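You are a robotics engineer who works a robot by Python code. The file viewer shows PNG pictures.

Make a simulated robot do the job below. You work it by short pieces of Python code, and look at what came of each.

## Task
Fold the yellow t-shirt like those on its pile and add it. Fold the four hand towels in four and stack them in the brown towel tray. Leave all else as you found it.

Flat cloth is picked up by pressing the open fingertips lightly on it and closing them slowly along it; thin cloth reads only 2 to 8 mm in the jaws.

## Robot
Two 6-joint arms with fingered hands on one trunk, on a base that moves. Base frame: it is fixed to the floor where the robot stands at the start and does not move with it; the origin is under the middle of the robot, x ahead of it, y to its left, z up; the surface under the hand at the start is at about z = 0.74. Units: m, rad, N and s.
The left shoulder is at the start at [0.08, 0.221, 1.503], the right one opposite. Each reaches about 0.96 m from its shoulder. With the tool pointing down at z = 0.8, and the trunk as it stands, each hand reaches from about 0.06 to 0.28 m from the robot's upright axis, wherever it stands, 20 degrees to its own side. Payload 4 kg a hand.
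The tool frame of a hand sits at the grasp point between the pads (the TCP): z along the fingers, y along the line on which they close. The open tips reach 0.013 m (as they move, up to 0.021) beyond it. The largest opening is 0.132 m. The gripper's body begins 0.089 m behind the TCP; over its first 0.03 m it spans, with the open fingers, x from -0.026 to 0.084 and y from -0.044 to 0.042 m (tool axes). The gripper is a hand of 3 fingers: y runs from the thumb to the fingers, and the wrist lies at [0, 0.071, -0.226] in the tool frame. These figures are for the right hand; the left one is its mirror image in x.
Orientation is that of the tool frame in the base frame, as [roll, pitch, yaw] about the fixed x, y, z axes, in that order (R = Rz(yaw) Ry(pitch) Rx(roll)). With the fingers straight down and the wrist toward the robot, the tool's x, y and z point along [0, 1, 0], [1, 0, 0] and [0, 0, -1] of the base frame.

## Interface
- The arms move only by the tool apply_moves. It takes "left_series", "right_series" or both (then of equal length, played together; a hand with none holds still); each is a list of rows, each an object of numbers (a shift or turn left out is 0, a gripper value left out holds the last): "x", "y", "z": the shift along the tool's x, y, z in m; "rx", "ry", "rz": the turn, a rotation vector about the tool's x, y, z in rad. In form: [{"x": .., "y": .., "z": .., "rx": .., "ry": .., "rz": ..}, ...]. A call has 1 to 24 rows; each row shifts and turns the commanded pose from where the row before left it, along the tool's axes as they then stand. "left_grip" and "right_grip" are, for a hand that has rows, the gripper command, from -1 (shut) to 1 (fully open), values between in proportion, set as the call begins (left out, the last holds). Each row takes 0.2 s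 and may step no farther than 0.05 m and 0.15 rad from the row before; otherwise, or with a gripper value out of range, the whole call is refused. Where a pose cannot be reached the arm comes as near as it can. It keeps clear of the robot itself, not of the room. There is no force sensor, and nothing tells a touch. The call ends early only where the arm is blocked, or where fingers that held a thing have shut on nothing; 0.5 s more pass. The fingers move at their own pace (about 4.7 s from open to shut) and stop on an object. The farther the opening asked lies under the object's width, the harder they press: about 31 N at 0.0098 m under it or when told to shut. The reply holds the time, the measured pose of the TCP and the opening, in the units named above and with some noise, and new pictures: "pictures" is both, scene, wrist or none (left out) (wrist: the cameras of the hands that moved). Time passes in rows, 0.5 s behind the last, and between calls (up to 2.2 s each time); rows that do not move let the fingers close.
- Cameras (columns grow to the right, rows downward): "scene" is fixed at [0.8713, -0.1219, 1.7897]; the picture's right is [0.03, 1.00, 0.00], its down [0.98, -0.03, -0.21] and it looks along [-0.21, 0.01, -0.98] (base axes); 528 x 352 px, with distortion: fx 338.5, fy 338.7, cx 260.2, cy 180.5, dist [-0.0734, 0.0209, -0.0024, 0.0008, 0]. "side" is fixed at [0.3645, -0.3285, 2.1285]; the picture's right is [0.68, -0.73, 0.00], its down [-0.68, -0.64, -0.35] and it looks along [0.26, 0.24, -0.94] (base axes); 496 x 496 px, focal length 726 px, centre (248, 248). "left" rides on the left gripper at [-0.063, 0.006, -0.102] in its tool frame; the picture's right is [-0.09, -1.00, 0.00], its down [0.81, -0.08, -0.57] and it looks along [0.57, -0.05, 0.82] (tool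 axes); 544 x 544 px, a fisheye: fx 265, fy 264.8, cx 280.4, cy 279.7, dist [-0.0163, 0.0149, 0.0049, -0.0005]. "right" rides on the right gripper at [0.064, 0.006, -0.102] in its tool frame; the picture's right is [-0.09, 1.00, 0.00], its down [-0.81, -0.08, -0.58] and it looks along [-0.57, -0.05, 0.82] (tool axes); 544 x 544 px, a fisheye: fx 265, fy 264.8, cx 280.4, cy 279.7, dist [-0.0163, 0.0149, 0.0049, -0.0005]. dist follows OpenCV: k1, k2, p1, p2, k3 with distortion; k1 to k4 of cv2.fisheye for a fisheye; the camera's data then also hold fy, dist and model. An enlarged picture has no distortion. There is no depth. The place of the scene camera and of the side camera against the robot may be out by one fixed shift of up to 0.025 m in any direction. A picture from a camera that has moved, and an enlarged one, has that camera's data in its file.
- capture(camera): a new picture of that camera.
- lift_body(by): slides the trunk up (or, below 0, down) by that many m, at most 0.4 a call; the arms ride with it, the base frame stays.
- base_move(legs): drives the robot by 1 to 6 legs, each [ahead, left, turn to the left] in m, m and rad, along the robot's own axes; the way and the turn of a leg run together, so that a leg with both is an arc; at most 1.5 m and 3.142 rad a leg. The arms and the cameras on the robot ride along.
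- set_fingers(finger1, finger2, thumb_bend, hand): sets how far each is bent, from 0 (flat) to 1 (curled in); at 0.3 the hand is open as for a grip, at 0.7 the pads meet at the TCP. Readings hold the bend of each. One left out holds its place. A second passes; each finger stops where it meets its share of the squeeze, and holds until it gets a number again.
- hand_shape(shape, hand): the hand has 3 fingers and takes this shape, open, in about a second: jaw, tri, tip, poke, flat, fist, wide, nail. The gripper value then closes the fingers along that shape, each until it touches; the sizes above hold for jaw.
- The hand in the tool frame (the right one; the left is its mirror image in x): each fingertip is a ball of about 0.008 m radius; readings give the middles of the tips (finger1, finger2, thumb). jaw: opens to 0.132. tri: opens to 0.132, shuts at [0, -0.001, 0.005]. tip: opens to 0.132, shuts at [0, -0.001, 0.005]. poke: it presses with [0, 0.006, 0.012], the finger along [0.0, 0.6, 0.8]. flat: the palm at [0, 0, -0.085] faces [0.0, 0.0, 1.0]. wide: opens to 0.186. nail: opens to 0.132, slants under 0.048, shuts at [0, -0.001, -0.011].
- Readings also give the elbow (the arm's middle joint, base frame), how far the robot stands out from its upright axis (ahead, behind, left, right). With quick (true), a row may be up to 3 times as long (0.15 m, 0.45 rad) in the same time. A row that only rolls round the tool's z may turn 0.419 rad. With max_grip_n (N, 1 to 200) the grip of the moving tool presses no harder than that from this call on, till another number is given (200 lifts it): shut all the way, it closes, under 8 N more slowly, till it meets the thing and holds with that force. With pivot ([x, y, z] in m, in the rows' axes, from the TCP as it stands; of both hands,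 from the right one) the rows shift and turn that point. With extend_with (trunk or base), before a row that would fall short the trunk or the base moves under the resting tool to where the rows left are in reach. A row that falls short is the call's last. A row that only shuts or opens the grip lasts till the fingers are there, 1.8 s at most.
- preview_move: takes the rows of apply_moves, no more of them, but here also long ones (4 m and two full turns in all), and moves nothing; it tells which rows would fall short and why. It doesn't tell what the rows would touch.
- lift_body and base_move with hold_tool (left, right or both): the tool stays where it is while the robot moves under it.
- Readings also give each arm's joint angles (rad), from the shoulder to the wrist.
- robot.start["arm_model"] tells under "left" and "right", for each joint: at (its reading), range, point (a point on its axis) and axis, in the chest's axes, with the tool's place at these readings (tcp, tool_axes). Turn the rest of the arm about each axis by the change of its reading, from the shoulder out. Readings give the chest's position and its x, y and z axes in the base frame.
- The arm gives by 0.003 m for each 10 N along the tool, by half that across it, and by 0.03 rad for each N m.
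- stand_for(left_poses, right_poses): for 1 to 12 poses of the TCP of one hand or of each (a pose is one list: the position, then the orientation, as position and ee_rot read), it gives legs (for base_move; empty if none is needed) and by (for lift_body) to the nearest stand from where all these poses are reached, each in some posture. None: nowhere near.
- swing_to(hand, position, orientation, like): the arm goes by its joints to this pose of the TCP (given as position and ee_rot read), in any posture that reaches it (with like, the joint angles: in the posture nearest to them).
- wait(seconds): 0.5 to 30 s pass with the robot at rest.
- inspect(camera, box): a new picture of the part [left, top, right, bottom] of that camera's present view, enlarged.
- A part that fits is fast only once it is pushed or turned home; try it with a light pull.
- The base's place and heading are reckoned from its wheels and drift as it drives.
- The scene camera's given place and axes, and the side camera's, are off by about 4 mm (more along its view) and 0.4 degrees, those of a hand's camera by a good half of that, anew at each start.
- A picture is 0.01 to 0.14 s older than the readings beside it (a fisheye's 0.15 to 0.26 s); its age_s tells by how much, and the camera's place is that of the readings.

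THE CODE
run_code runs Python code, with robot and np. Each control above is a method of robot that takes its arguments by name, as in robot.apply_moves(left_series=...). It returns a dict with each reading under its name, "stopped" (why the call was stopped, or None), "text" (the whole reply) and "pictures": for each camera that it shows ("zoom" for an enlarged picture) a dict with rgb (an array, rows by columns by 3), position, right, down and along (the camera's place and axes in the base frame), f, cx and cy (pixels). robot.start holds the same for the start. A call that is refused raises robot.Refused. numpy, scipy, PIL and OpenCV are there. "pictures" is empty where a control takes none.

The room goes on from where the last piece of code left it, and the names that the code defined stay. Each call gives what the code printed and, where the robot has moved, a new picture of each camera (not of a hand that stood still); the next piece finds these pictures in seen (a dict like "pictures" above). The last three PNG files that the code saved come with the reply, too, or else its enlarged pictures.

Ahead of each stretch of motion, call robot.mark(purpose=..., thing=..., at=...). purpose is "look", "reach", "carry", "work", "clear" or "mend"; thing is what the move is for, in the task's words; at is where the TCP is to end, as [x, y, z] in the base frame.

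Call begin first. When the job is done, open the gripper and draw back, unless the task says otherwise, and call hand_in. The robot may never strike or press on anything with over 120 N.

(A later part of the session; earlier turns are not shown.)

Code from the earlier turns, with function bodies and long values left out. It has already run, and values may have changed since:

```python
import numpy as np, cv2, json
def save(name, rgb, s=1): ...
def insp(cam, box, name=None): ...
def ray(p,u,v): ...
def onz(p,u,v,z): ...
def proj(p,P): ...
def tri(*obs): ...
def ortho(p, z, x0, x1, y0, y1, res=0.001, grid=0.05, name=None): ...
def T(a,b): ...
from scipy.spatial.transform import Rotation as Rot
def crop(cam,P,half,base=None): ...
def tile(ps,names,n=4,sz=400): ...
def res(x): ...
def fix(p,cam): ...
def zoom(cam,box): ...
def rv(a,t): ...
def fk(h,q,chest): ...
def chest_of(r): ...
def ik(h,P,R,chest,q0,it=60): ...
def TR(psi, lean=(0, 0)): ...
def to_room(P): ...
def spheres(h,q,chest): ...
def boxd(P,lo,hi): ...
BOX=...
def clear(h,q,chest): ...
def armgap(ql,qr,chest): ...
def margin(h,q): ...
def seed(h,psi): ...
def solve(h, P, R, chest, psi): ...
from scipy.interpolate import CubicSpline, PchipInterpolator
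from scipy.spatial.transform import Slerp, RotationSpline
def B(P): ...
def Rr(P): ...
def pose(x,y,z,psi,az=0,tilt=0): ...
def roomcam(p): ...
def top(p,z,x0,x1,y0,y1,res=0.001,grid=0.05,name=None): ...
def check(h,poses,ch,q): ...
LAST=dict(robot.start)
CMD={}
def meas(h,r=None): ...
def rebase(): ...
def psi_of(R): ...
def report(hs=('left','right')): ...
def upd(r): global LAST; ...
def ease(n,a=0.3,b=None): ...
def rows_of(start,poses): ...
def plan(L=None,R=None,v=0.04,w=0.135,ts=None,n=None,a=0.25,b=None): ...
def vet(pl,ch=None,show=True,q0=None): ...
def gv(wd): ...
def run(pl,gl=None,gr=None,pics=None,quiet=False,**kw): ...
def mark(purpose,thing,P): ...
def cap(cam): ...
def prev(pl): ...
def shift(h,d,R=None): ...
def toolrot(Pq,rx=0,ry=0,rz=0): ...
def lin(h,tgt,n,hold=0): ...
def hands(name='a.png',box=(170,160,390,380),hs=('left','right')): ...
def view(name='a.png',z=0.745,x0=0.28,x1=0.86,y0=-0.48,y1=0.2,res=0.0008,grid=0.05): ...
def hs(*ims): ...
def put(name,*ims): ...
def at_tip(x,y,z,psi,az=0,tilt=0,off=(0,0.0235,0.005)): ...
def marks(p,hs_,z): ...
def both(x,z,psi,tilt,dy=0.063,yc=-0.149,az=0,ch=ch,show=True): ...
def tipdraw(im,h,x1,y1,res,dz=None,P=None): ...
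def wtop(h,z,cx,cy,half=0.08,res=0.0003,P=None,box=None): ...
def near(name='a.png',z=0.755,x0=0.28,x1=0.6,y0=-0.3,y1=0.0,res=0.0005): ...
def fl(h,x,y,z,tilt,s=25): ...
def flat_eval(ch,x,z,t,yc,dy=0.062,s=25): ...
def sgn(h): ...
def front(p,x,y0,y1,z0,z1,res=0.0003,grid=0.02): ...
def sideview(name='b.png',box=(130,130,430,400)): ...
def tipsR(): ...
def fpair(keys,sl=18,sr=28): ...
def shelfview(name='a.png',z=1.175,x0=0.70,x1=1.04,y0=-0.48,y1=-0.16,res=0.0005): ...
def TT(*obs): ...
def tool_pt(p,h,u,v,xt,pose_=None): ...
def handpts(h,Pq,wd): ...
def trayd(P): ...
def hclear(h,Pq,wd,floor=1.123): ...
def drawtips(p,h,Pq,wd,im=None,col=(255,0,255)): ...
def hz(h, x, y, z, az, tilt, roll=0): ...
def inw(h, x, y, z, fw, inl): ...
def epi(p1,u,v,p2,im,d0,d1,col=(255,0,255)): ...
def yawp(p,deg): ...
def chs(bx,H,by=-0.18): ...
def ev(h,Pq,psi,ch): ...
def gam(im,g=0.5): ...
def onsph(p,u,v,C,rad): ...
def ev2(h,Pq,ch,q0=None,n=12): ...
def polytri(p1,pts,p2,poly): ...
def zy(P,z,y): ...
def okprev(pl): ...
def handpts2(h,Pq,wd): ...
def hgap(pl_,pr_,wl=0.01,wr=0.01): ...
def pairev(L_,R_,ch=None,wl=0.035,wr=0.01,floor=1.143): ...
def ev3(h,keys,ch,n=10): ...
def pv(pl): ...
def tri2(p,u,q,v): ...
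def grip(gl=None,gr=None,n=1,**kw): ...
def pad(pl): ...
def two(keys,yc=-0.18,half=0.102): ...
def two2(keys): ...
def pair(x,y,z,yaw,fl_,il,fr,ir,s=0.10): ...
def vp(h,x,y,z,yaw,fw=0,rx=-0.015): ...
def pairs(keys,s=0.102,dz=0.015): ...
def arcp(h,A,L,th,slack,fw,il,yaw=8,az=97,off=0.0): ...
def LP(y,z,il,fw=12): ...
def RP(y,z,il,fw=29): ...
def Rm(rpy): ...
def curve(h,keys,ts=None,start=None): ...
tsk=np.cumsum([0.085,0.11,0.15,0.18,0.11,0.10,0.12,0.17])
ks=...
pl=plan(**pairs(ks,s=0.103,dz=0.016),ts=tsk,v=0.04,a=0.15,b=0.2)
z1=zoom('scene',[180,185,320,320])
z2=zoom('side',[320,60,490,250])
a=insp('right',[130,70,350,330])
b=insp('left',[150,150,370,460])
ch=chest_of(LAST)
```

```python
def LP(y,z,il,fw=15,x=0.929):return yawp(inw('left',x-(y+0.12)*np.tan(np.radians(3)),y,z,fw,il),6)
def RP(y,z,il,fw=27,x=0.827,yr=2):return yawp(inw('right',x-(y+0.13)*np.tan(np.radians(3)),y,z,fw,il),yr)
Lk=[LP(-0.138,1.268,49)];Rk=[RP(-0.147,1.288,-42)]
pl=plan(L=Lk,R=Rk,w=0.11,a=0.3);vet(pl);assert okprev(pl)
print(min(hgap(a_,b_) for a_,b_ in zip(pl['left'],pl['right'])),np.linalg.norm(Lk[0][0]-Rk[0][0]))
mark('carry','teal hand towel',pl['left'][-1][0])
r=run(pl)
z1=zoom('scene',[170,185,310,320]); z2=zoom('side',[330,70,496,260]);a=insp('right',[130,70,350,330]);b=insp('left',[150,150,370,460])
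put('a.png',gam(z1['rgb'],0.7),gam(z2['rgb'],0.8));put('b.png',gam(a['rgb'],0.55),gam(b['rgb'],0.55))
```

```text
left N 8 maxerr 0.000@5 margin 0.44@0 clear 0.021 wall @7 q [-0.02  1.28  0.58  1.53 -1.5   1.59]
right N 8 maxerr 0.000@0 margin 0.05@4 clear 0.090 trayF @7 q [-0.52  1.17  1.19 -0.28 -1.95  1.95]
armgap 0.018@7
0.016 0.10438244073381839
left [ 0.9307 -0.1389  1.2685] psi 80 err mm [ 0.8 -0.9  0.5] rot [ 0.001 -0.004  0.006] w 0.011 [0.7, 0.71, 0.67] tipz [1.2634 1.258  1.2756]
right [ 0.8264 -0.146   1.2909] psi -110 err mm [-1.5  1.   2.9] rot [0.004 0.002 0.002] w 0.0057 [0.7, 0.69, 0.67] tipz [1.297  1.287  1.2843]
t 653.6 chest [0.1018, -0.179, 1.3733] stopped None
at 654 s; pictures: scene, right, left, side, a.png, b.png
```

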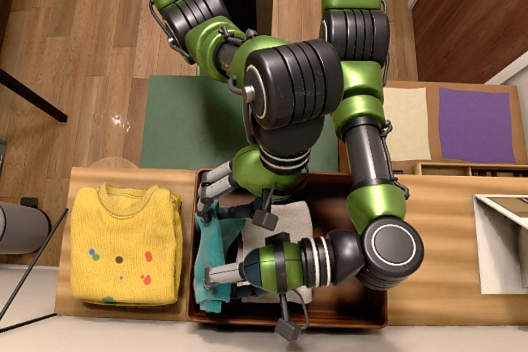

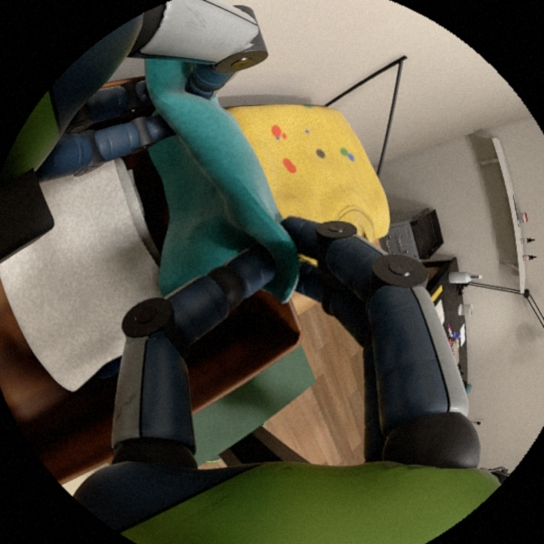

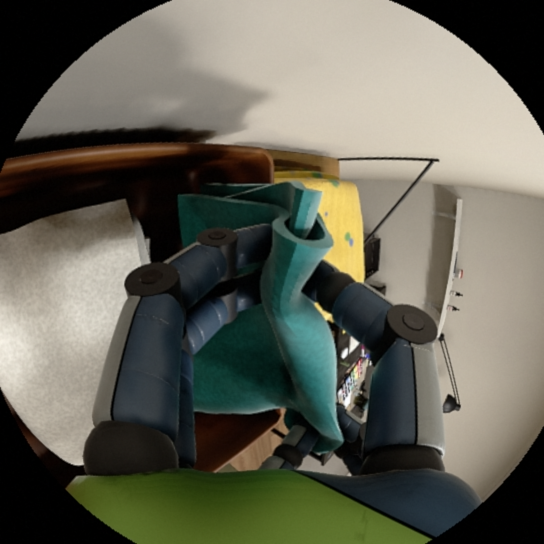

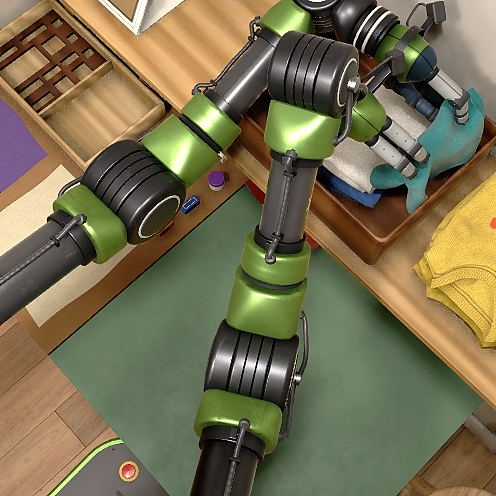

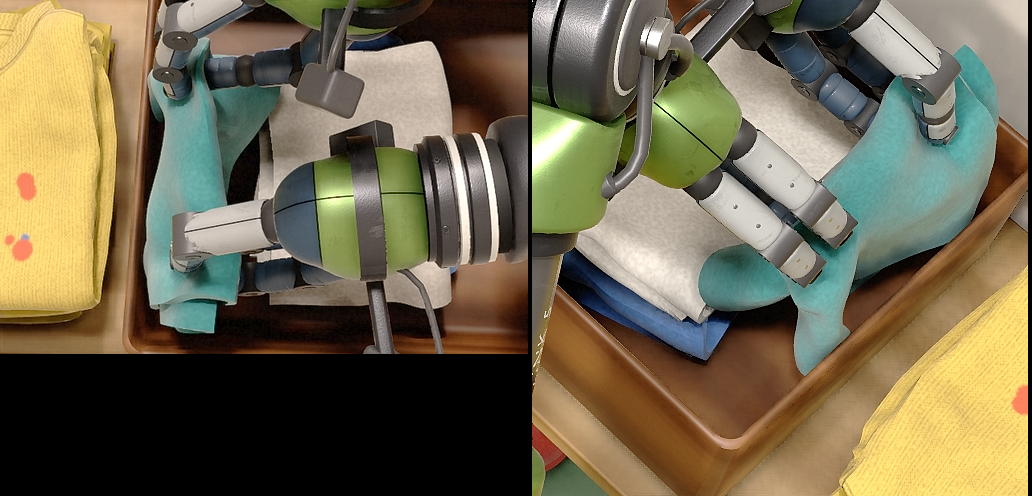

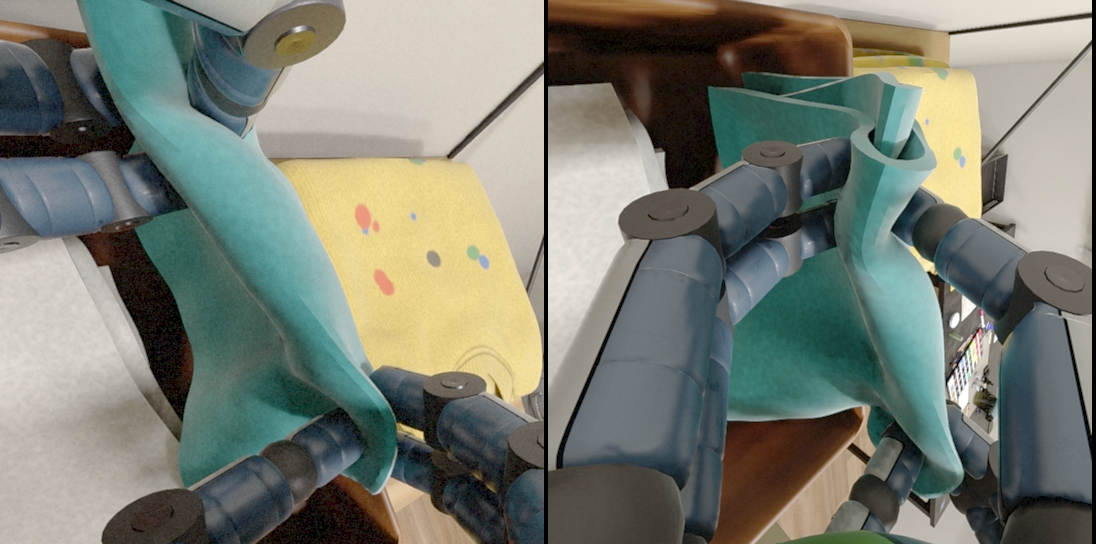

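```python
z3=zoom('side',[360,150,430,220]);z4=zoom('scene',[205,200,265,250])
put('a.png',gam(z3['rgb'],0.7),gam(z4['rgb'],0.7))
print(tri2(z1,(279,92),z2,(168,292)),tri2(z1,(279,92),a,(182,480)),tri2(z2,(168,292),a,(182,480)))
print('upper',tri2(z1,(152,85),z2,(272,372)))
```

```text
(array([ 0.829 , -0.1072,  1.1636]), np.float64(0.0028800941151847516)) (array([ 0.8275, -0.1095,  1.1404]), np.float64(0.00020002059286033371)) (array([ 0.8287, -0.1064,  1.1637]), np.float64(0.0011746565487814407))
upper (array([ 0.8258, -0.187 ,  1.1887]), np.float64(0.013494341210376305))
at 654 s; pictures: a.png
```

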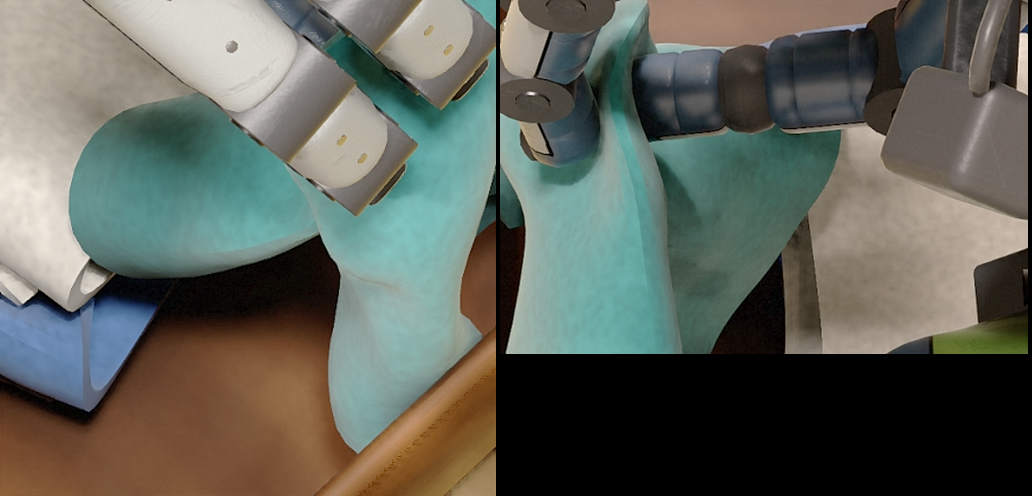

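```python
Lk=[LP(-0.138,1.246,49,x=0.926),LP(-0.108,1.243,48,x=0.926),LP(-0.082,1.241,47,x=0.927),LP(-0.062,1.236,46,x=0.927)]
Rk=[RP(-0.143,1.2865,-42),RP(-0.116,1.288,-41),RP(-0.085,1.283,-38),RP(-0.056,1.271,-33)]
pl=plan(L=Lk,R=Rk,ts=[1,2,3,4],v=0.011,a=0.2);vet(pl);assert okprev(pl)
print(min(hclear('left',p,0.012)['tray'] for p in pl['left']),min(hgap(a_,b_) for a_,b_ in zip(pl['left'],pl['right'])),[round(float(np.linalg.norm(p[0]-q[0])),3) for p,q in zip(pl['left'],pl['right'])])
mark('carry','teal hand towel',pl['left'][-1][0])
r=run(pl)
z1=zoom('scene',[190,185,320,320]); z2=zoom('side',[310,70,470,250]);a=insp('right',[130,70,330,330]);b=insp('left',[170,150,370,450])
put('a.png',gam(z1['rgb'],0.7),gam(z2['rgb'],0.8));put('b.png',gam(a['rgb'],0.5),gam(b['rgb'],0.5))
```

```text
left N 18 maxerr 0.000@7 margin 0.41@17 clear 0.021 wall @0 q [ 0.08  1.24  0.6   1.51 -1.6   1.57]
right N 18 maxerr 0.000@0 margin 0.06@0 clear 0.077 trayF @17 q [-0.6   1.23  1.04 -0.16 -1.8   2.08]
armgap 0.018@0
0.035 0.016 [0.104, 0.105, 0.105, 0.106, 0.107, 0.108, 0.108, 0.109, 0.109, 0.109, 0.109, 0.109, 0.109, 0.108, 0.108, 0.107, 0.107, 0.107]
left [ 0.9245 -0.0629  1.236 ] psi 81 err mm [ 0.5 -0.9  0. ] rot [ 0.     0.001 -0.   ] w 0.0109 [0.7, 0.71, 0.67] tipz [1.231  1.226  1.2416]
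right [ 0.8218 -0.055   1.2737] psi -105 err mm [-1.3  1.   2.7] rot [-0.001  0.001 -0.002] w 0.0055 [0.7, 0.69, 0.67] tipz [1.2785 1.2683 1.2681]
t 657.7 chest [0.1018, -0.1785, 1.3733] stopped None
at 658 s; pictures: scene, right, left, side, a.png, b.png
```

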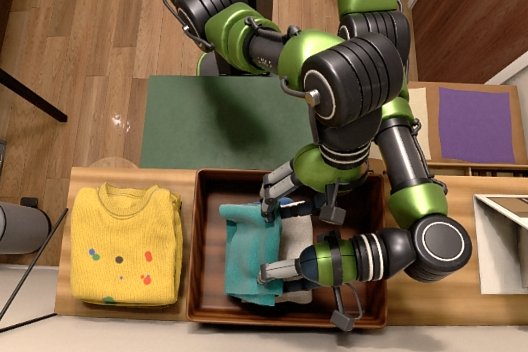

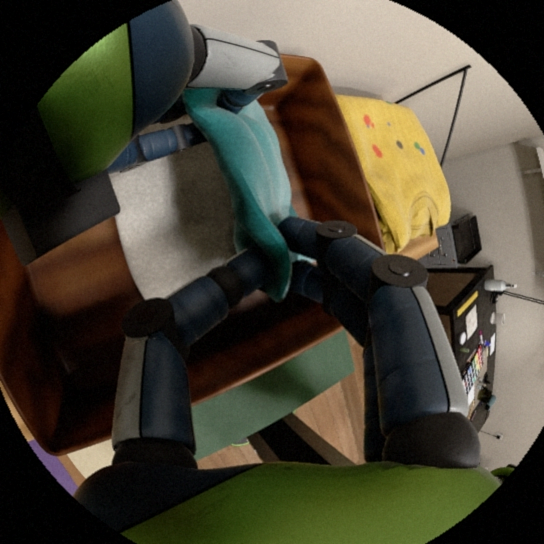

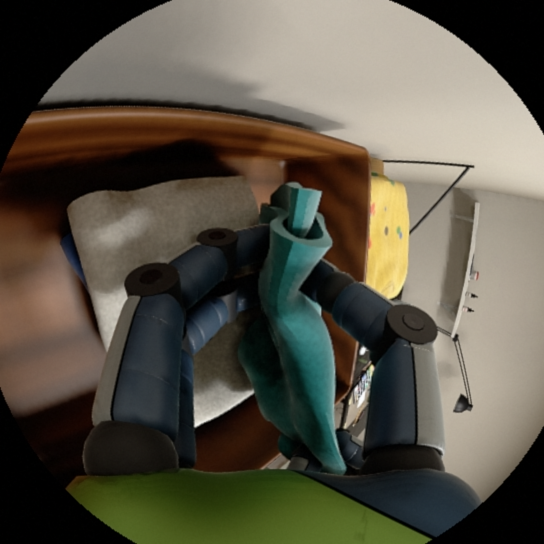

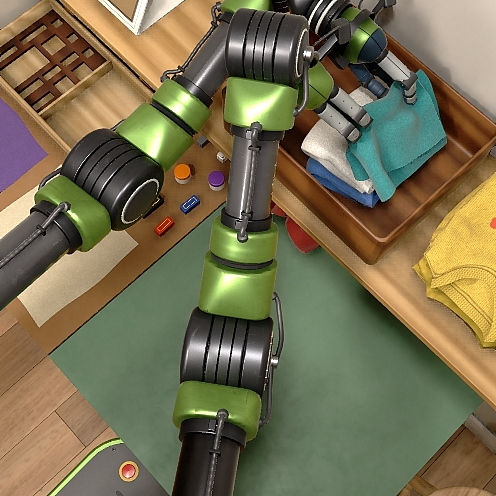

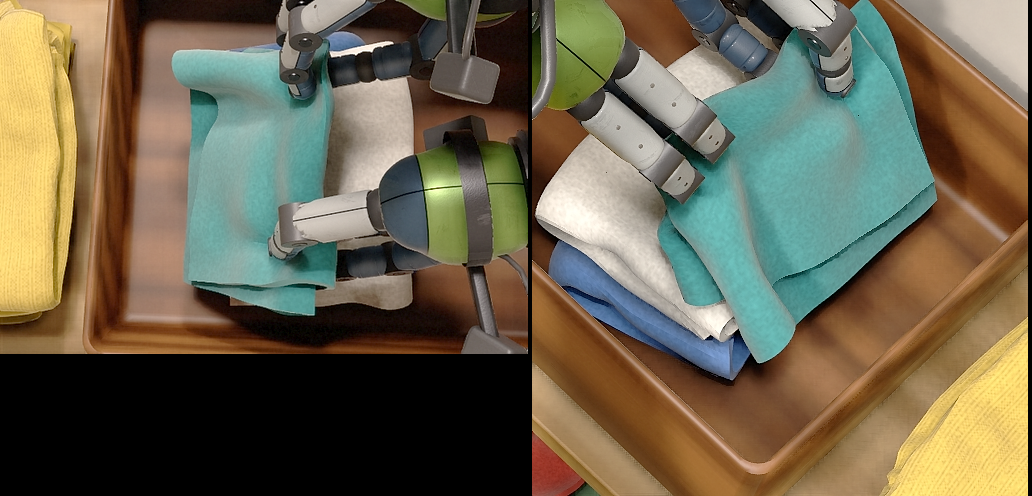

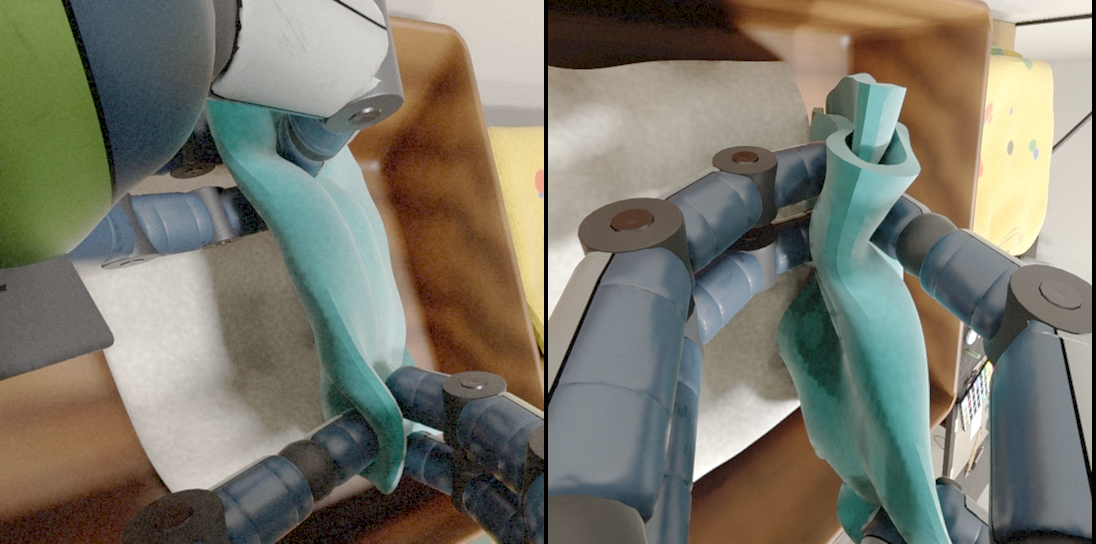

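```python
z3=zoom('side',[340,140,410,215]);b=insp('left',[215,280,345,470])
put('a.png',gam(z3['rgb'],0.7),gam(b['rgb'],0.45))
put('b.png',gam(top(z1,1.18,0.76,1.0,-0.18,0.06,0.0005,0.02),0.7),gam(top(z2,1.18,0.76,1.0,-0.18,0.06,0.0005,0.02),0.8))
```

```text
at 658 s; pictures: a.png, b.png
```

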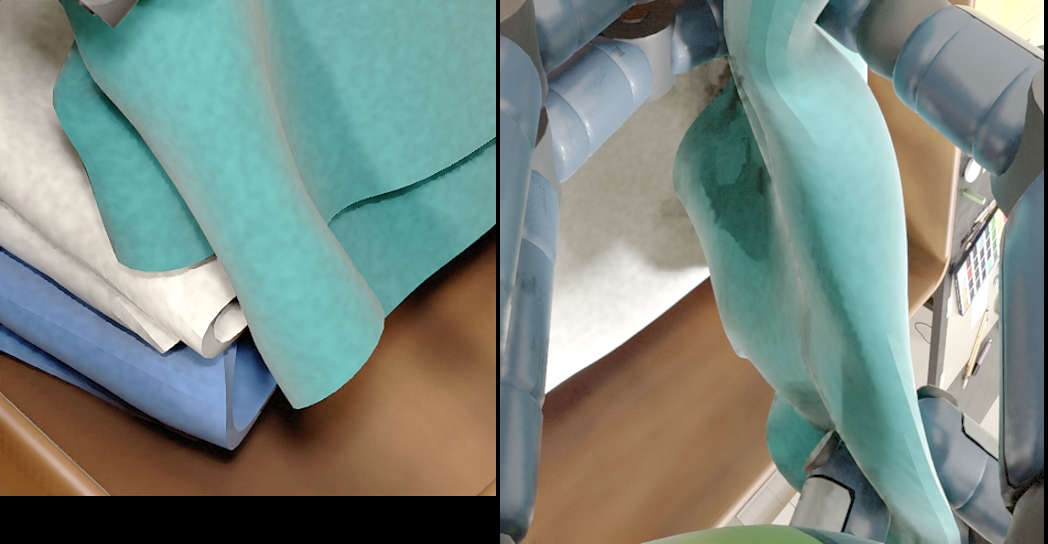

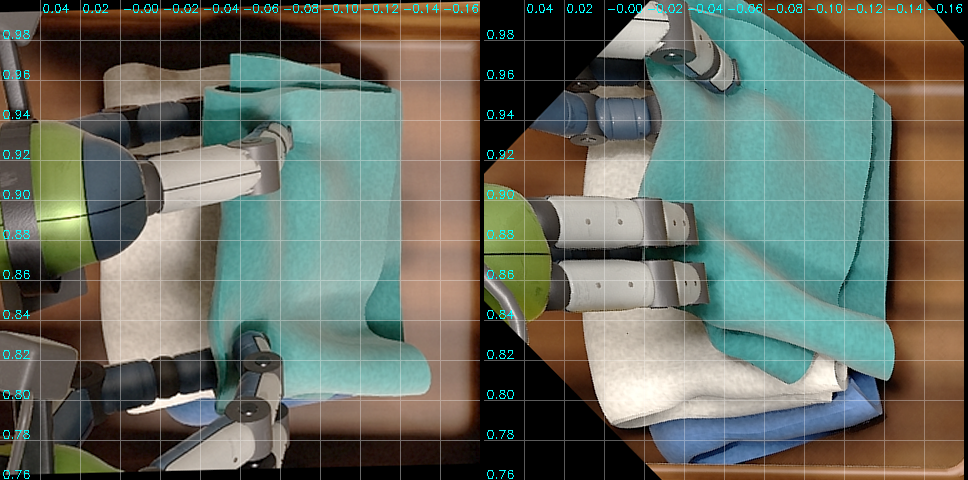

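```python
Lk=[LP(-0.040,1.232,45,x=0.929),LP(-0.024,1.219,44,x=0.931),LP(-0.014,1.206,43,x=0.932)]
Rk=[RP(-0.030,1.256,-29),RP(-0.009,1.235,-25),RP(0.003,1.212,-22,x=0.829)]
pl=plan(L=Lk,R=Rk,ts=[1,2,3],v=0.012,a=0.25);vet(pl);assert okprev(pl)
print(min(hgap(a_,b_) for a_,b_ in zip(pl['left'],pl['right'])),[round(float(np.linalg.norm(p[0]-q[0])),3) for p,q in zip(pl['left'],pl['right'])])
pairev(Lk[-1],Rk[-1],wl=0.036,wr=0.034,floor=1.172)
mark('carry','teal hand towel',pl['left'][-1][0])
r=run(pl)
z1=zoom('scene',[200,185,330,320]); z2=zoom('side',[300,60,460,240])
put('a.png',gam(z1['rgb'],0.7),gam(z2['rgb'],0.8))
put('b.png',gam(top(z1,1.185,0.76,1.0,-0.18,0.06,0.0005,0.02),0.7),gam(top(z2,1.185,0.76,1.0,-0.18,0.06,0.0005,0.02),0.8))
```

```text
left N 11 maxerr 0.000@5 margin 0.36@10 clear 0.026 wall @10 q [ 0.14  1.28  0.46  1.46 -1.64  1.46]
right N 11 maxerr 0.000@5 margin 0.21@0 clear 0.035 trayF @10 q [-0.61  1.15  1.04 -0.   -1.63  2.12]
armgap 0.017@10
0.018 [0.107, 0.107, 0.106, 0.106, 0.107, 0.107, 0.108, 0.107, 0.107, 0.106, 0.106]
L e0.000 m0.36 c0.026 {'tray': 0.0382, 'floor': 0.0022} | R e0.000 m0.38 c0.035 {'tray': 0.0376, 'floor': 0.0195} | hgap 0.018 armgap 0.017 [ 0.46  1.46 -1.64  1.47] [ 1.04 -0.   -1.63  2.12]
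left [ 0.9274 -0.0136  1.2056] psi 82 err mm [ 1.   0.4 -0.4] rot [-0.005  0.001  0.001] w 0.0108 [0.7, 0.71, 0.67] tipz [1.2007 1.1951 1.2108]
right [0.8203 0.0046 1.2147] psi -98 err mm [-1.7  1.6  2.7] rot [-0.003  0.     0.003] w 0.0054 [0.7, 0.7, 0.67] tipz [1.218  1.2081 1.2094]
t 660.4 chest [0.1016, -0.1782, 1.3733] stopped None
at 660 s; pictures: scene, right, left, side, a.png, b.png
```

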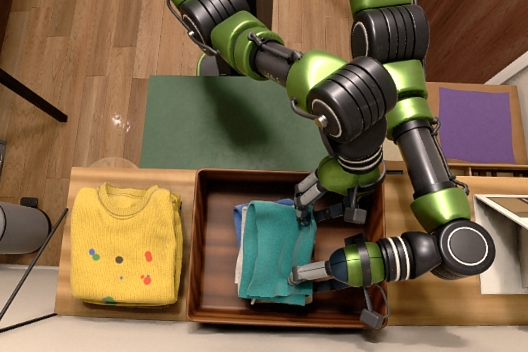

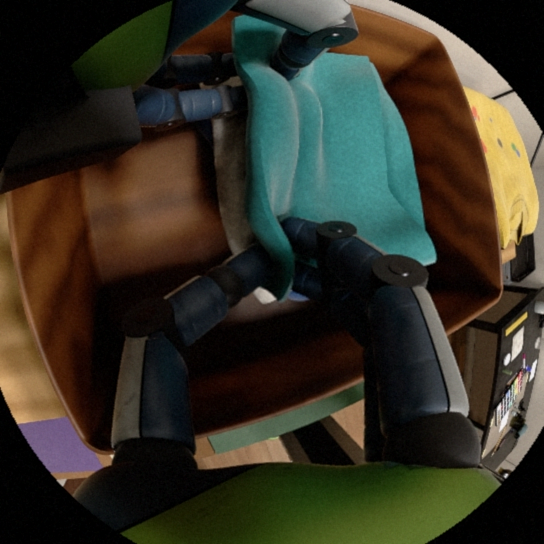

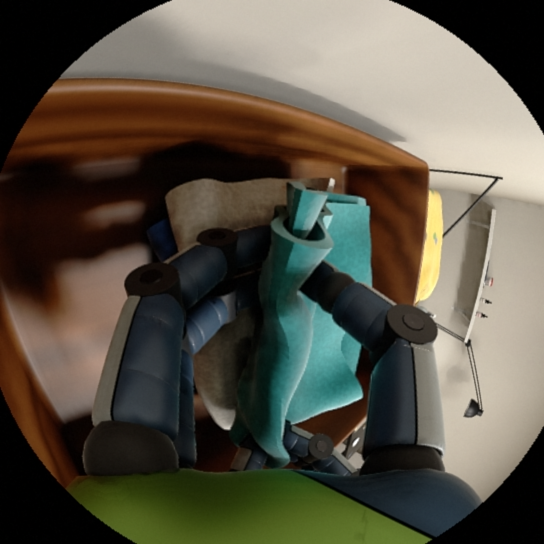

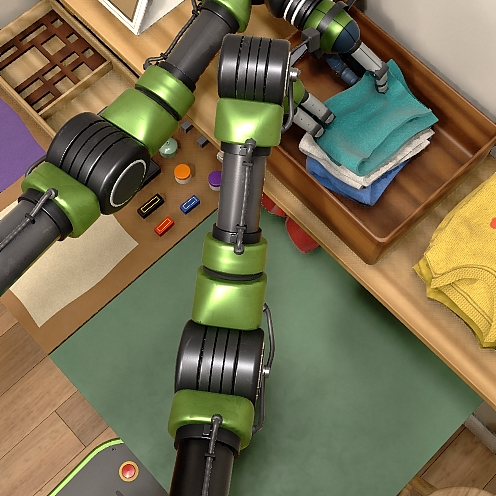

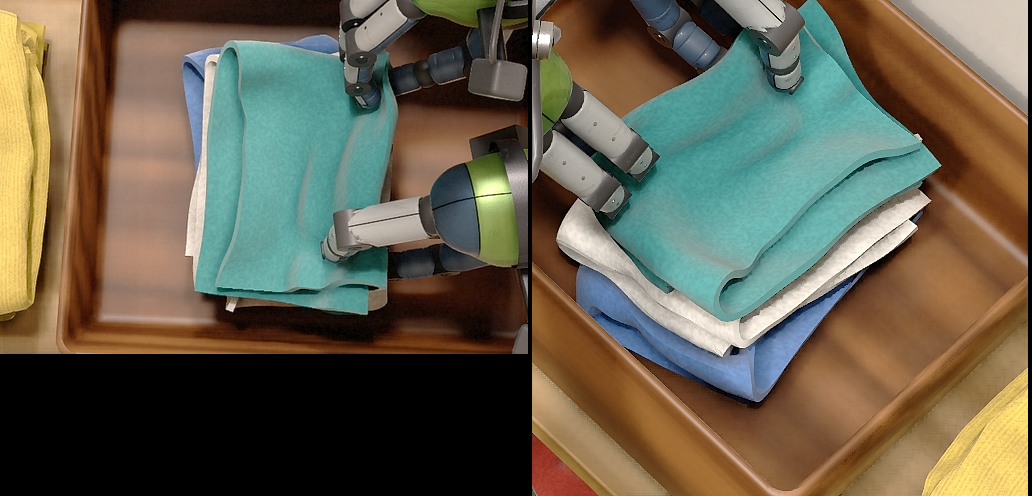

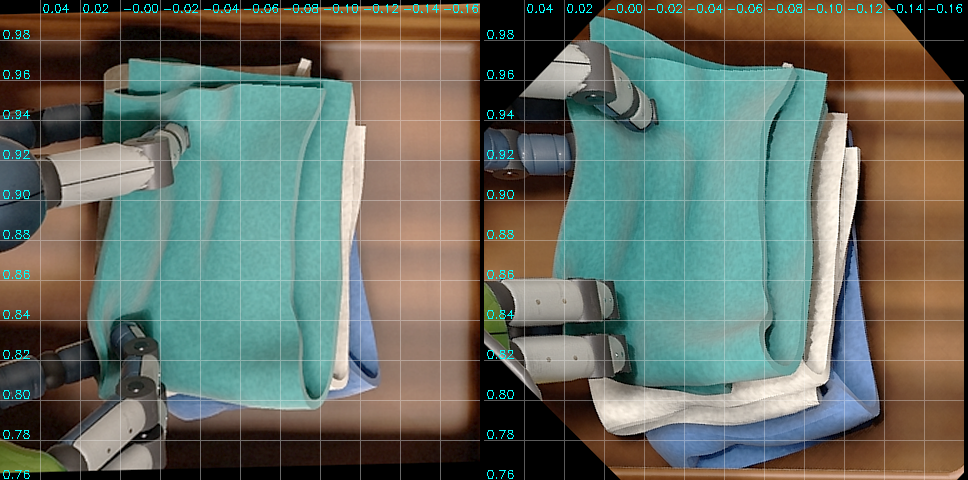

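```python
report()
Lk=[LP(-0.009,1.208,43),LP(0.02,1.225,43),LP(0.04,1.27,45),LP(0.04,1.32,48)]
Rk=[RP(0.006,1.213,-22),RP(0.02,1.235,-18),RP(0.01,1.28,-8),yawp(inw('right',0.80,-0.06,1.33,24,14),6)]
pl=plan(L=Lk,R=Rk,v=0.022,ts=np.array([1,2.5,4.5,6.5]))
vet(pl);print(okprev(pl))
for a,b in zip(pl['left'],pl['right']): print(Rr(a[0]).round(3),Rr(b[0]).round(3),hclear('left',a,0.036,1.18),hclear('right',b,0.034,1.18),hgap(a,b,0.036,0.034))
```

```text
left [ 0.9274 -0.0136  1.2056] psi 82 err mm [ 1.   0.4 -0.4] rot [-0.005  0.001  0.001] w 0.0108 [0.7, 0.71, 0.67] tipz [1.2007 1.1951 1.2108]
right [0.8203 0.0046 1.2147] psi -98 err mm [-1.7  1.6  2.7] rot [-0.003  0.     0.003] w 0.0054 [0.7, 0.7, 0.67] tipz [1.218  1.2081 1.2094]
t 660.4 chest [0.1016, -0.1782, 1.3733] stopped None
left N 17 maxerr 0.007@16 margin 0.18@10 clear 0.023 trayL @7 q [ 0.23  1.48  0.32  1.57 -1.73  1.53]
right N 17 maxerr 0.000@6 margin 0.21@16 clear 0.035 trayF @2 q [-0.3   1.13  1.45  0.84 -1.79  2.15]
armgap 0.016@2
left hand would fall short: row 15 (row 15: the arm is stretched; short by 0.008 m and 0.017 rad; no clear posture reaches the last pose from here; it does with the base 0.1 m ahead and 0.0 to the left; it does with the tool turned by [-0.035, -0.175, 0.192] rad about the base axes; with extend_with the robot looks for a place from which the rows are in reach)
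left fingertips at the last pose, as now bent (base frame): [[0.935, -0.004, 1.315], [0.912, -0.004, 1.309], [0.92, -0.016, 1.327]]
right fingertips at the last pose, as now bent (base frame): [[0.808, -0.103, 1.331], [0.786, -0.106, 1.322], [0.793, -0.087, 1.334]]
False
[ 0.926 -0.014  1.206] [0.822 0.003 1.212] {'tray': 0.0384, 'floor': -0.0058} {'tray': 0.0375, 'floor': 0.0115} 0.017
[ 0.925 -0.014  1.206] [0.821 0.003 1.212] {'tray': 0.0392, 'floor': -0.0056} {'tray': 0.0371, 'floor': 0.0116} 0.017
[ 0.924 -0.012  1.207] [0.821 0.004 1.212] {'tray': 0.0404, 'floor': -0.0051} {'tray': 0.0365, 'floor': 0.0118} 0.017
[ 0.923 -0.009  1.208] [0.82  0.006 1.213] {'tray': 0.0414, 'floor': -0.0039} {'tray': 0.0362, 'floor': 0.0125} 0.017
[ 0.923 -0.002  1.211] [0.82  0.01  1.217] {'tray': 0.0388, 'floor': -0.0006} {'tray': 0.038, 'floor': 0.0166} 0.019
[0.922 0.01  1.217] [0.819 0.017 1.225] {'tray': 0.0304, 'floor': 0.0055} {'tray': 0.0407, 'floor': 0.0255} 0.024
[0.922 0.02  1.225] [0.819 0.02  1.235] {'tray': 0.0232, 'floor': 0.013} {'tray': 0.0449, 'floor': 0.0356} 0.03
[0.921 0.027 1.234] [0.819 0.019 1.245] {'tray': 0.0188, 'floor': 0.022} {'tray': 0.0514, 'floor': 0.0464} 0.039
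[0.921 0.033 1.245] [0.819 0.017 1.256] {'tray': 0.0177, 'floor': 0.0334} {'tray': 0.057, 'floor': 0.0587} 0.046
[0.921 0.038 1.258] [0.819 0.014 1.268] {'tray': 0.0236, 'floor': 0.0459} {'tray': 0.0632, 'floor': 0.0719} 0.051
[0.921 0.04  1.271] [0.82  0.01  1.281] {'tray': 0.0336, 'floor': 0.0583} {'tray': 0.0704, 'floor': 0.0852} 0.056
[0.921 0.04  1.283] [0.818 0.    1.293] {'tray': 0.0443, 'floor': 0.0704} {'tray': 0.0769, 'floor': 0.0959} 0.067
[0.921 0.04  1.295] [ 0.813 -0.016  1.305] {'tray': 0.0554, 'floor': 0.0827} {'tray': 0.0825, 'floor': 0.1064} 0.088
[0.921 0.04  1.306] [ 0.808 -0.034  1.316] {'tray': 0.0648, 'floor': 0.0932} {'tray': 0.0871, 'floor': 0.1153} 0.098
[0.921 0.04  1.314] [ 0.804 -0.048  1.324] {'tray': 0.0718, 'floor': 0.1008} {'tray': 0.0908, 'floor': 0.1218} 0.107
[0.921 0.04  1.318] [ 0.801 -0.057  1.328] {'tray': 0.076, 'floor': 0.1054} {'tray': 0.0932, 'floor': 0.1258} 0.113
[0.921 0.04  1.32 ] [ 0.8  -0.06  1.33] {'tray': 0.0774, 'floor': 0.107} {'tray': 0.0941, 'floor': 0.1272} 0.115
at 660 s; pictures: scene, side
```

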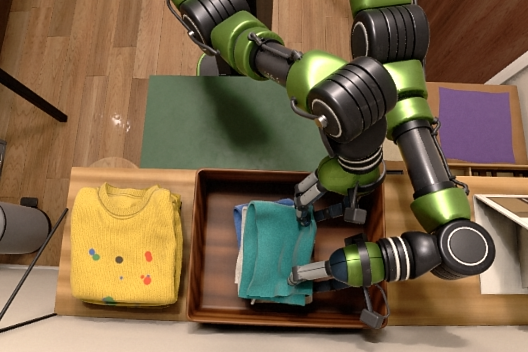

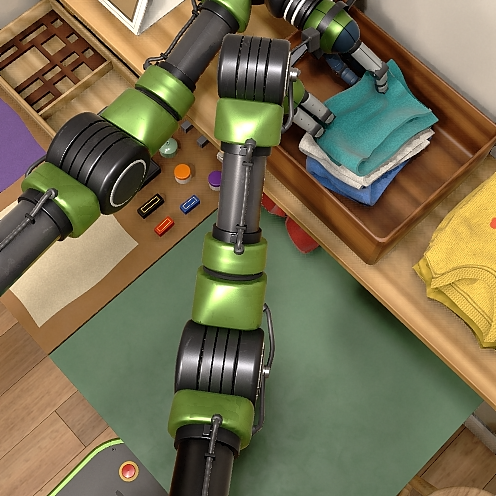

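```python
Lk=[LP(-0.009,1.208,43),LP(0.02,1.225,43),LP(0.038,1.27,45,x=0.915),LP(0.038,1.315,47,fw=17,x=0.87)]
Rk=[RP(0.006,1.213,-22),RP(0.02,1.235,-18),RP(0.01,1.28,-8,x=0.815),yawp(inw('right',0.775,-0.07,1.33,25,16),6)]
pl=plan(L=Lk,R=Rk,v=0.022,ts=np.array([1,2.5,4.5,6.5]))
pl={h:[CMD[h]]*2+pl[h] for h in pl}
vet(pl);ok=okprev(pl);print(ok,min(hgap(a,b,0.036,0.034) for a,b in zip(pl['left'],pl['right'])))
if ok:
    mark('clear','teal hand towel',Lk[-1])
    run(pl,gl=0.036,gr=0.034)
    zc=zoom('scene',[180,150,400,340]);zs=zoom('side',[280,40,480,240])
    put('a.png',zc['rgb'],zs['rgb'])
```

```text
left N 22 maxerr 0.000@2 margin 0.26@19 clear 0.023 trayL @10 q [ 0.25  1.16  1.    1.62 -1.75  1.86]
right N 22 maxerr 0.000@2 margin 0.19@21 clear 0.034 trayF @5 q [-0.29  1.06  1.59  0.89 -1.82  2.19]
armgap 0.016@4
True 0.017
left [0.862  0.0369 1.3151] psi 78 err mm [ 0.3 -1.1  0.1] rot [-0.001 -0.003 -0.003] w 0.0388 [0.59, 0.59, 0.58] tipz [1.297  1.2904 1.332 ]
right [ 0.773  -0.0687  1.3328] psi -77 err mm [-2.   1.3  2.8] rot [ 0.001 -0.002  0.006] w 0.0333 [0.6, 0.6, 0.6] tipz [1.3279 1.3179 1.3359]
t 666.8 chest [0.1015, -0.1787, 1.3733] stopped None
at 667 s; pictures: scene, right, left, side, a.png
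```

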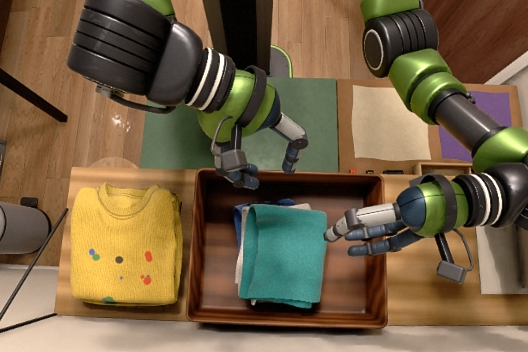

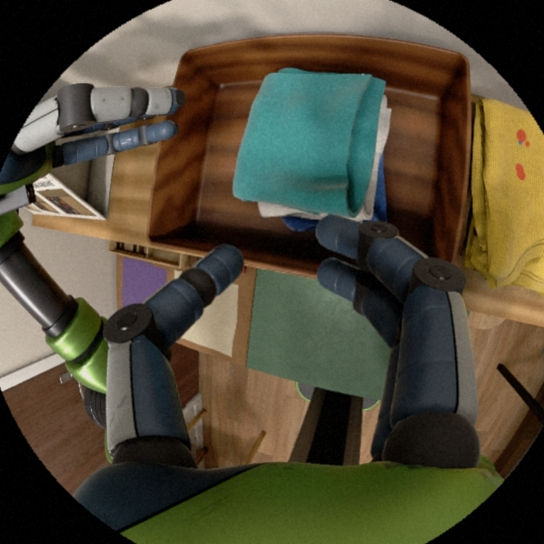

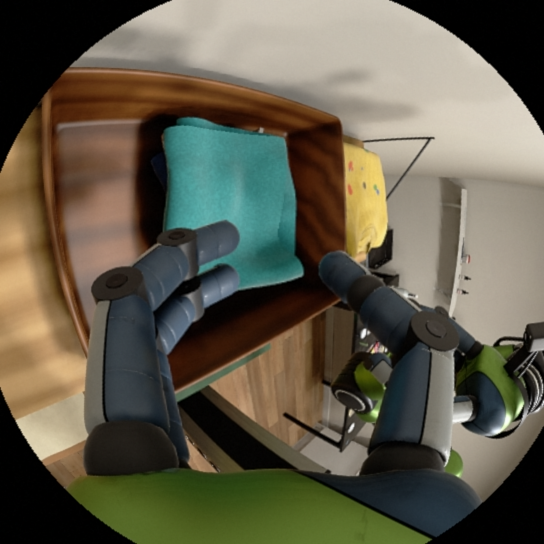

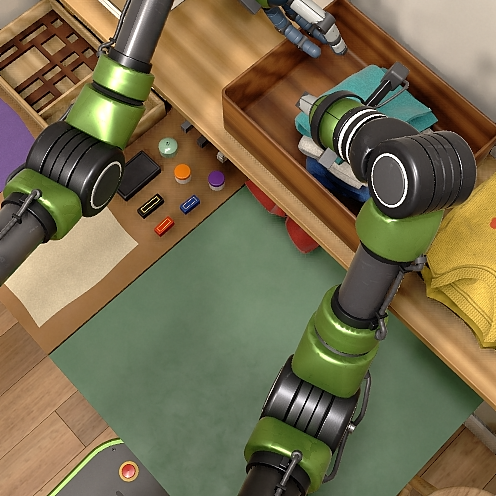

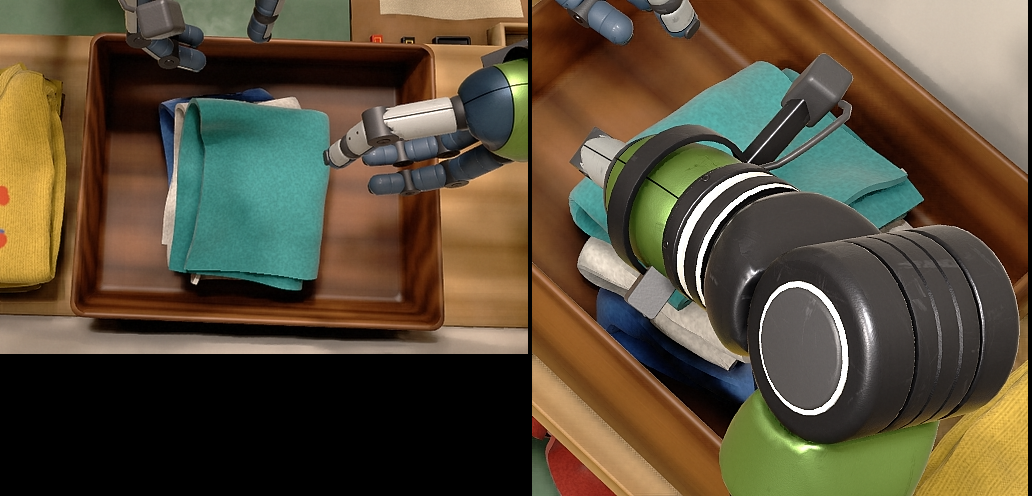

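```python
zr=insp('right',[220,50,410,240]);zl=insp('left',[140,100,330,300])
print(zr['rgb'].shape,zl['rgb'].shape,zc['rgb'].shape)
put('a.png',zr['rgb'],zl['rgb'])
zc=shelfview('b.png',z=1.2,x0=0.74,x1=1.02,y0=-0.2,y1=0.13)
```

```text
(544, 544, 3) (544, 544, 3) (354, 528, 3)
at 667 s; pictures: a.png, b.png
```

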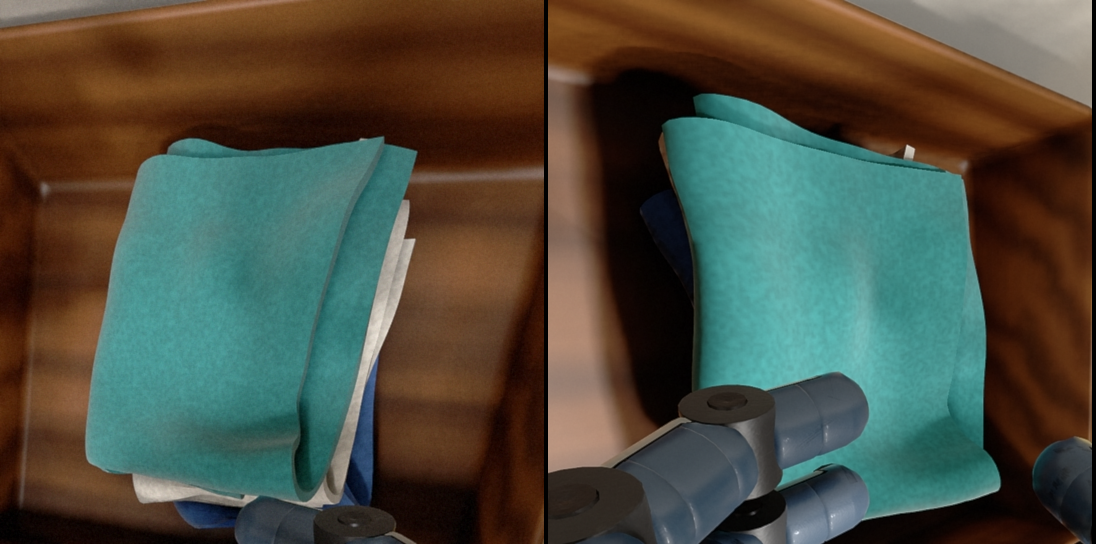

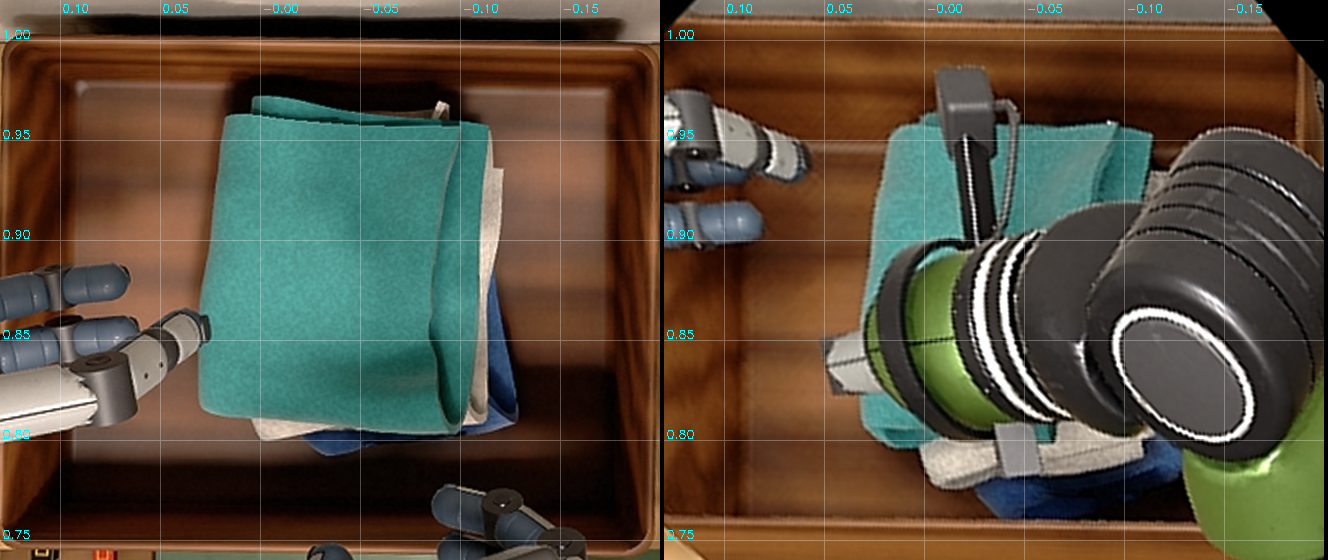

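```python
print('far right top',tri2(zr,(384,138),zl,(414,176)))
print('far fold top',tri2(zr,(146,160),zl,(117,124)))
print('far fold low',tri2(zr,(172,143),zl,(148,97)))
print('near right top kink',tri2(zr,(298,437),zl,(402,413)))
print('near right fold',tri2(zr,(303,498),zl,(450,490)))
s_=cap('scene')
for nm,uv,xy in[('near-left',(90,462),(0.817,0.028)),('farright',(384,138),(0.958,-0.099)),('low far right',(417,150),(0.957,-0.114))]:
    uvs=proj(zc,B([xy[0],xy[1],1.2]))[0]
    print(nm,tri2(zr,uv,zc,uvs))
zs=zoom('side',[220,160,340,280]);put('a.png',zs['rgb'])
```

```text
far right top (array([ 0.9558, -0.0969,  1.2028]), np.float64(0.0025622166045166234))
far fold top (array([0.9668, 0.0238, 1.1756]), np.float64(0.010464395799457986))
far fold low (array([0.9767, 0.0105, 1.1735]), np.float64(0.0076862106959852804))
near right top kink (array([ 0.8402, -0.0858,  1.1939]), np.float64(0.006819550949728314))
near right fold (array([ 0.8048, -0.093 ,  1.2217]), np.float64(0.003020966611521278))
near-left (array([0.8145, 0.0309, 1.1896]), np.float64(0.0032147431343865166))
farright (array([ 0.9577, -0.0981,  1.2023]), np.float64(0.001724323014125029))
low far right (array([ 0.9577, -0.113 ,  1.1944]), np.float64(0.0026064615534191872))
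at 667 s; pictures: a.png
```

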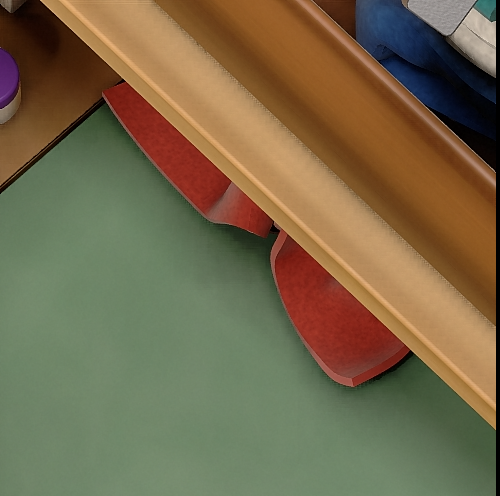

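```python
Rk=[inw('right',0.70,-0.13,1.325,30,26),inw('right',0.635,-0.20,1.22,45,33),hz('right',0.64,-0.20,1.0,38,62)]
Lk=[inw('left',0.76,0.045,1.33,24,46),inw('left',0.655,0.05,1.26,38,42),hz('left',0.645,0.07,1.0,-12,58)]
pl=plan(L=Lk,R=Rk,v=0.04,ts=np.array([1,2.1,4.2]))
vet(pl);ok=okprev(pl);print(ok,min(hgap(a,b,0.036,0.034) for a,b in zip(pl['left'],pl['right'])))
```

```text
left N 22 maxerr 0.000@1 margin 0.11@13 clear 0.031 lantern @5 q [ 0.35 -0.09  2.14  1.12 -1.61  0.89]
right N 22 maxerr 0.000@20 margin 0.18@10 clear 0.089 shelf @16 q [ 0.02 -0.09  2.09  1.16 -1.57  0.8 ]
armgap 0.125@0
True 0.09
at 667 s; pictures: scene, side
```

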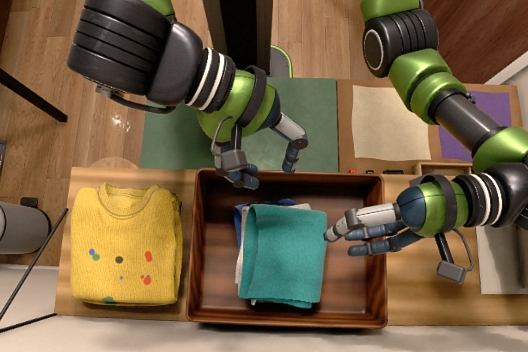

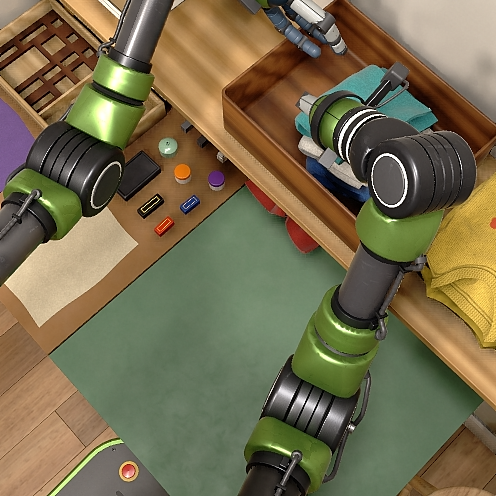

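```python
Lk=[inw('left',0.76,0.035,1.335,24,47),inw('left',0.655,0.03,1.27,36,46),hz('left',0.66,0.06,0.97,-12,56)]
Rk=[inw('right',0.70,-0.13,1.325,30,26),inw('right',0.635,-0.20,1.22,45,33),hz('right',0.66,-0.18,0.97,38,60)]
pl=plan(L=Lk,R=Rk,v=0.04,ts=np.array([1,2.1,4.4]))
vet(pl);ok=okprev(pl);print(ok,min(hgap(a,b,0.036,0.034) for a,b in zip(pl['left'],pl['right'])))
print(BOX)
if ok:
    mark('reach','red hand towel',Lk[-1])
    run(pl)
    pL=cap('left');pR=cap('right')
    put('a.png',top(pL,0.75,0.74,1.04,-0.14,0.22,0.0005),top(pR,0.75,0.74,1.04,-0.14,0.22,0.0005))
```

```text
left N 23 maxerr 0.000@1 margin 0.13@14 clear 0.037 lantern @4 q [ 0.3  -0.08  2.05  1.08 -1.56  0.87]
right N 23 maxerr 0.000@21 margin 0.18@10 clear 0.083 shelf @16 q [-0.04 -0.04  1.98  1.12 -1.51  0.78]
armgap 0.125@0
True 0.09
{'shelf': ([0.725, -0.455, 1.1], [1.02, 0.9, 1.123]), 'wall': ([1.01, -2, 0], [1.3, 2, 3]), 'table': ([0.312, -0.47, 0.68], [1.02, 0.85, 0.743]), 'trayF': ([0.74, -0.19, 1.12], [0.752, 0.131, 1.224]), 'trayB': ([0.984, -0.19, 1.12], [0.996, 0.131, 1.224]), 'trayL': ([0.74, 0.119, 1.12], [0.996, 0.131, 1.224]), 'trayR': ([0.74, -0.19, 1.12], [0.996, -0.178, 1.224]), 'lantern': ([0.76, 0.335, 1.12], [0.97, 0.6, 1.42]), 'stay': ([0.8, -0.47, 1.12], [1.02, -0.452, 1.16]), 'stay2': ([0.86, -0.47, 1.12], [1.02, -0.452, 1.22]), 'stay3': ([0.93, -0.47, 1.12], [1.02, -0.452, 1.3]), 'pile': ([0.765, -0.412, 1.12], [0.985, -0.232, 1.163])}
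left [0.6615 0.0582 0.9694] psi 78 err mm [ 1.5 -1.8 -0.6] rot [-0.004 -0.001 -0.003] w 0.0387 [0.59, 0.59, 0.58] tipz [0.9764 0.9569 0.9675]
right [ 0.6592 -0.1783  0.9724] psi -52 err mm [-0.8  1.7  2.4] rot [-0.002 -0.001  0.007] w 0.0333 [0.6, 0.6, 0.6] tipz [0.9814 0.9598 0.9702]
t 672.6 chest [0.0983, -0.1797, 1.3733] stopped None
at 673 s; pictures: scene, right, left, side, a.png
```

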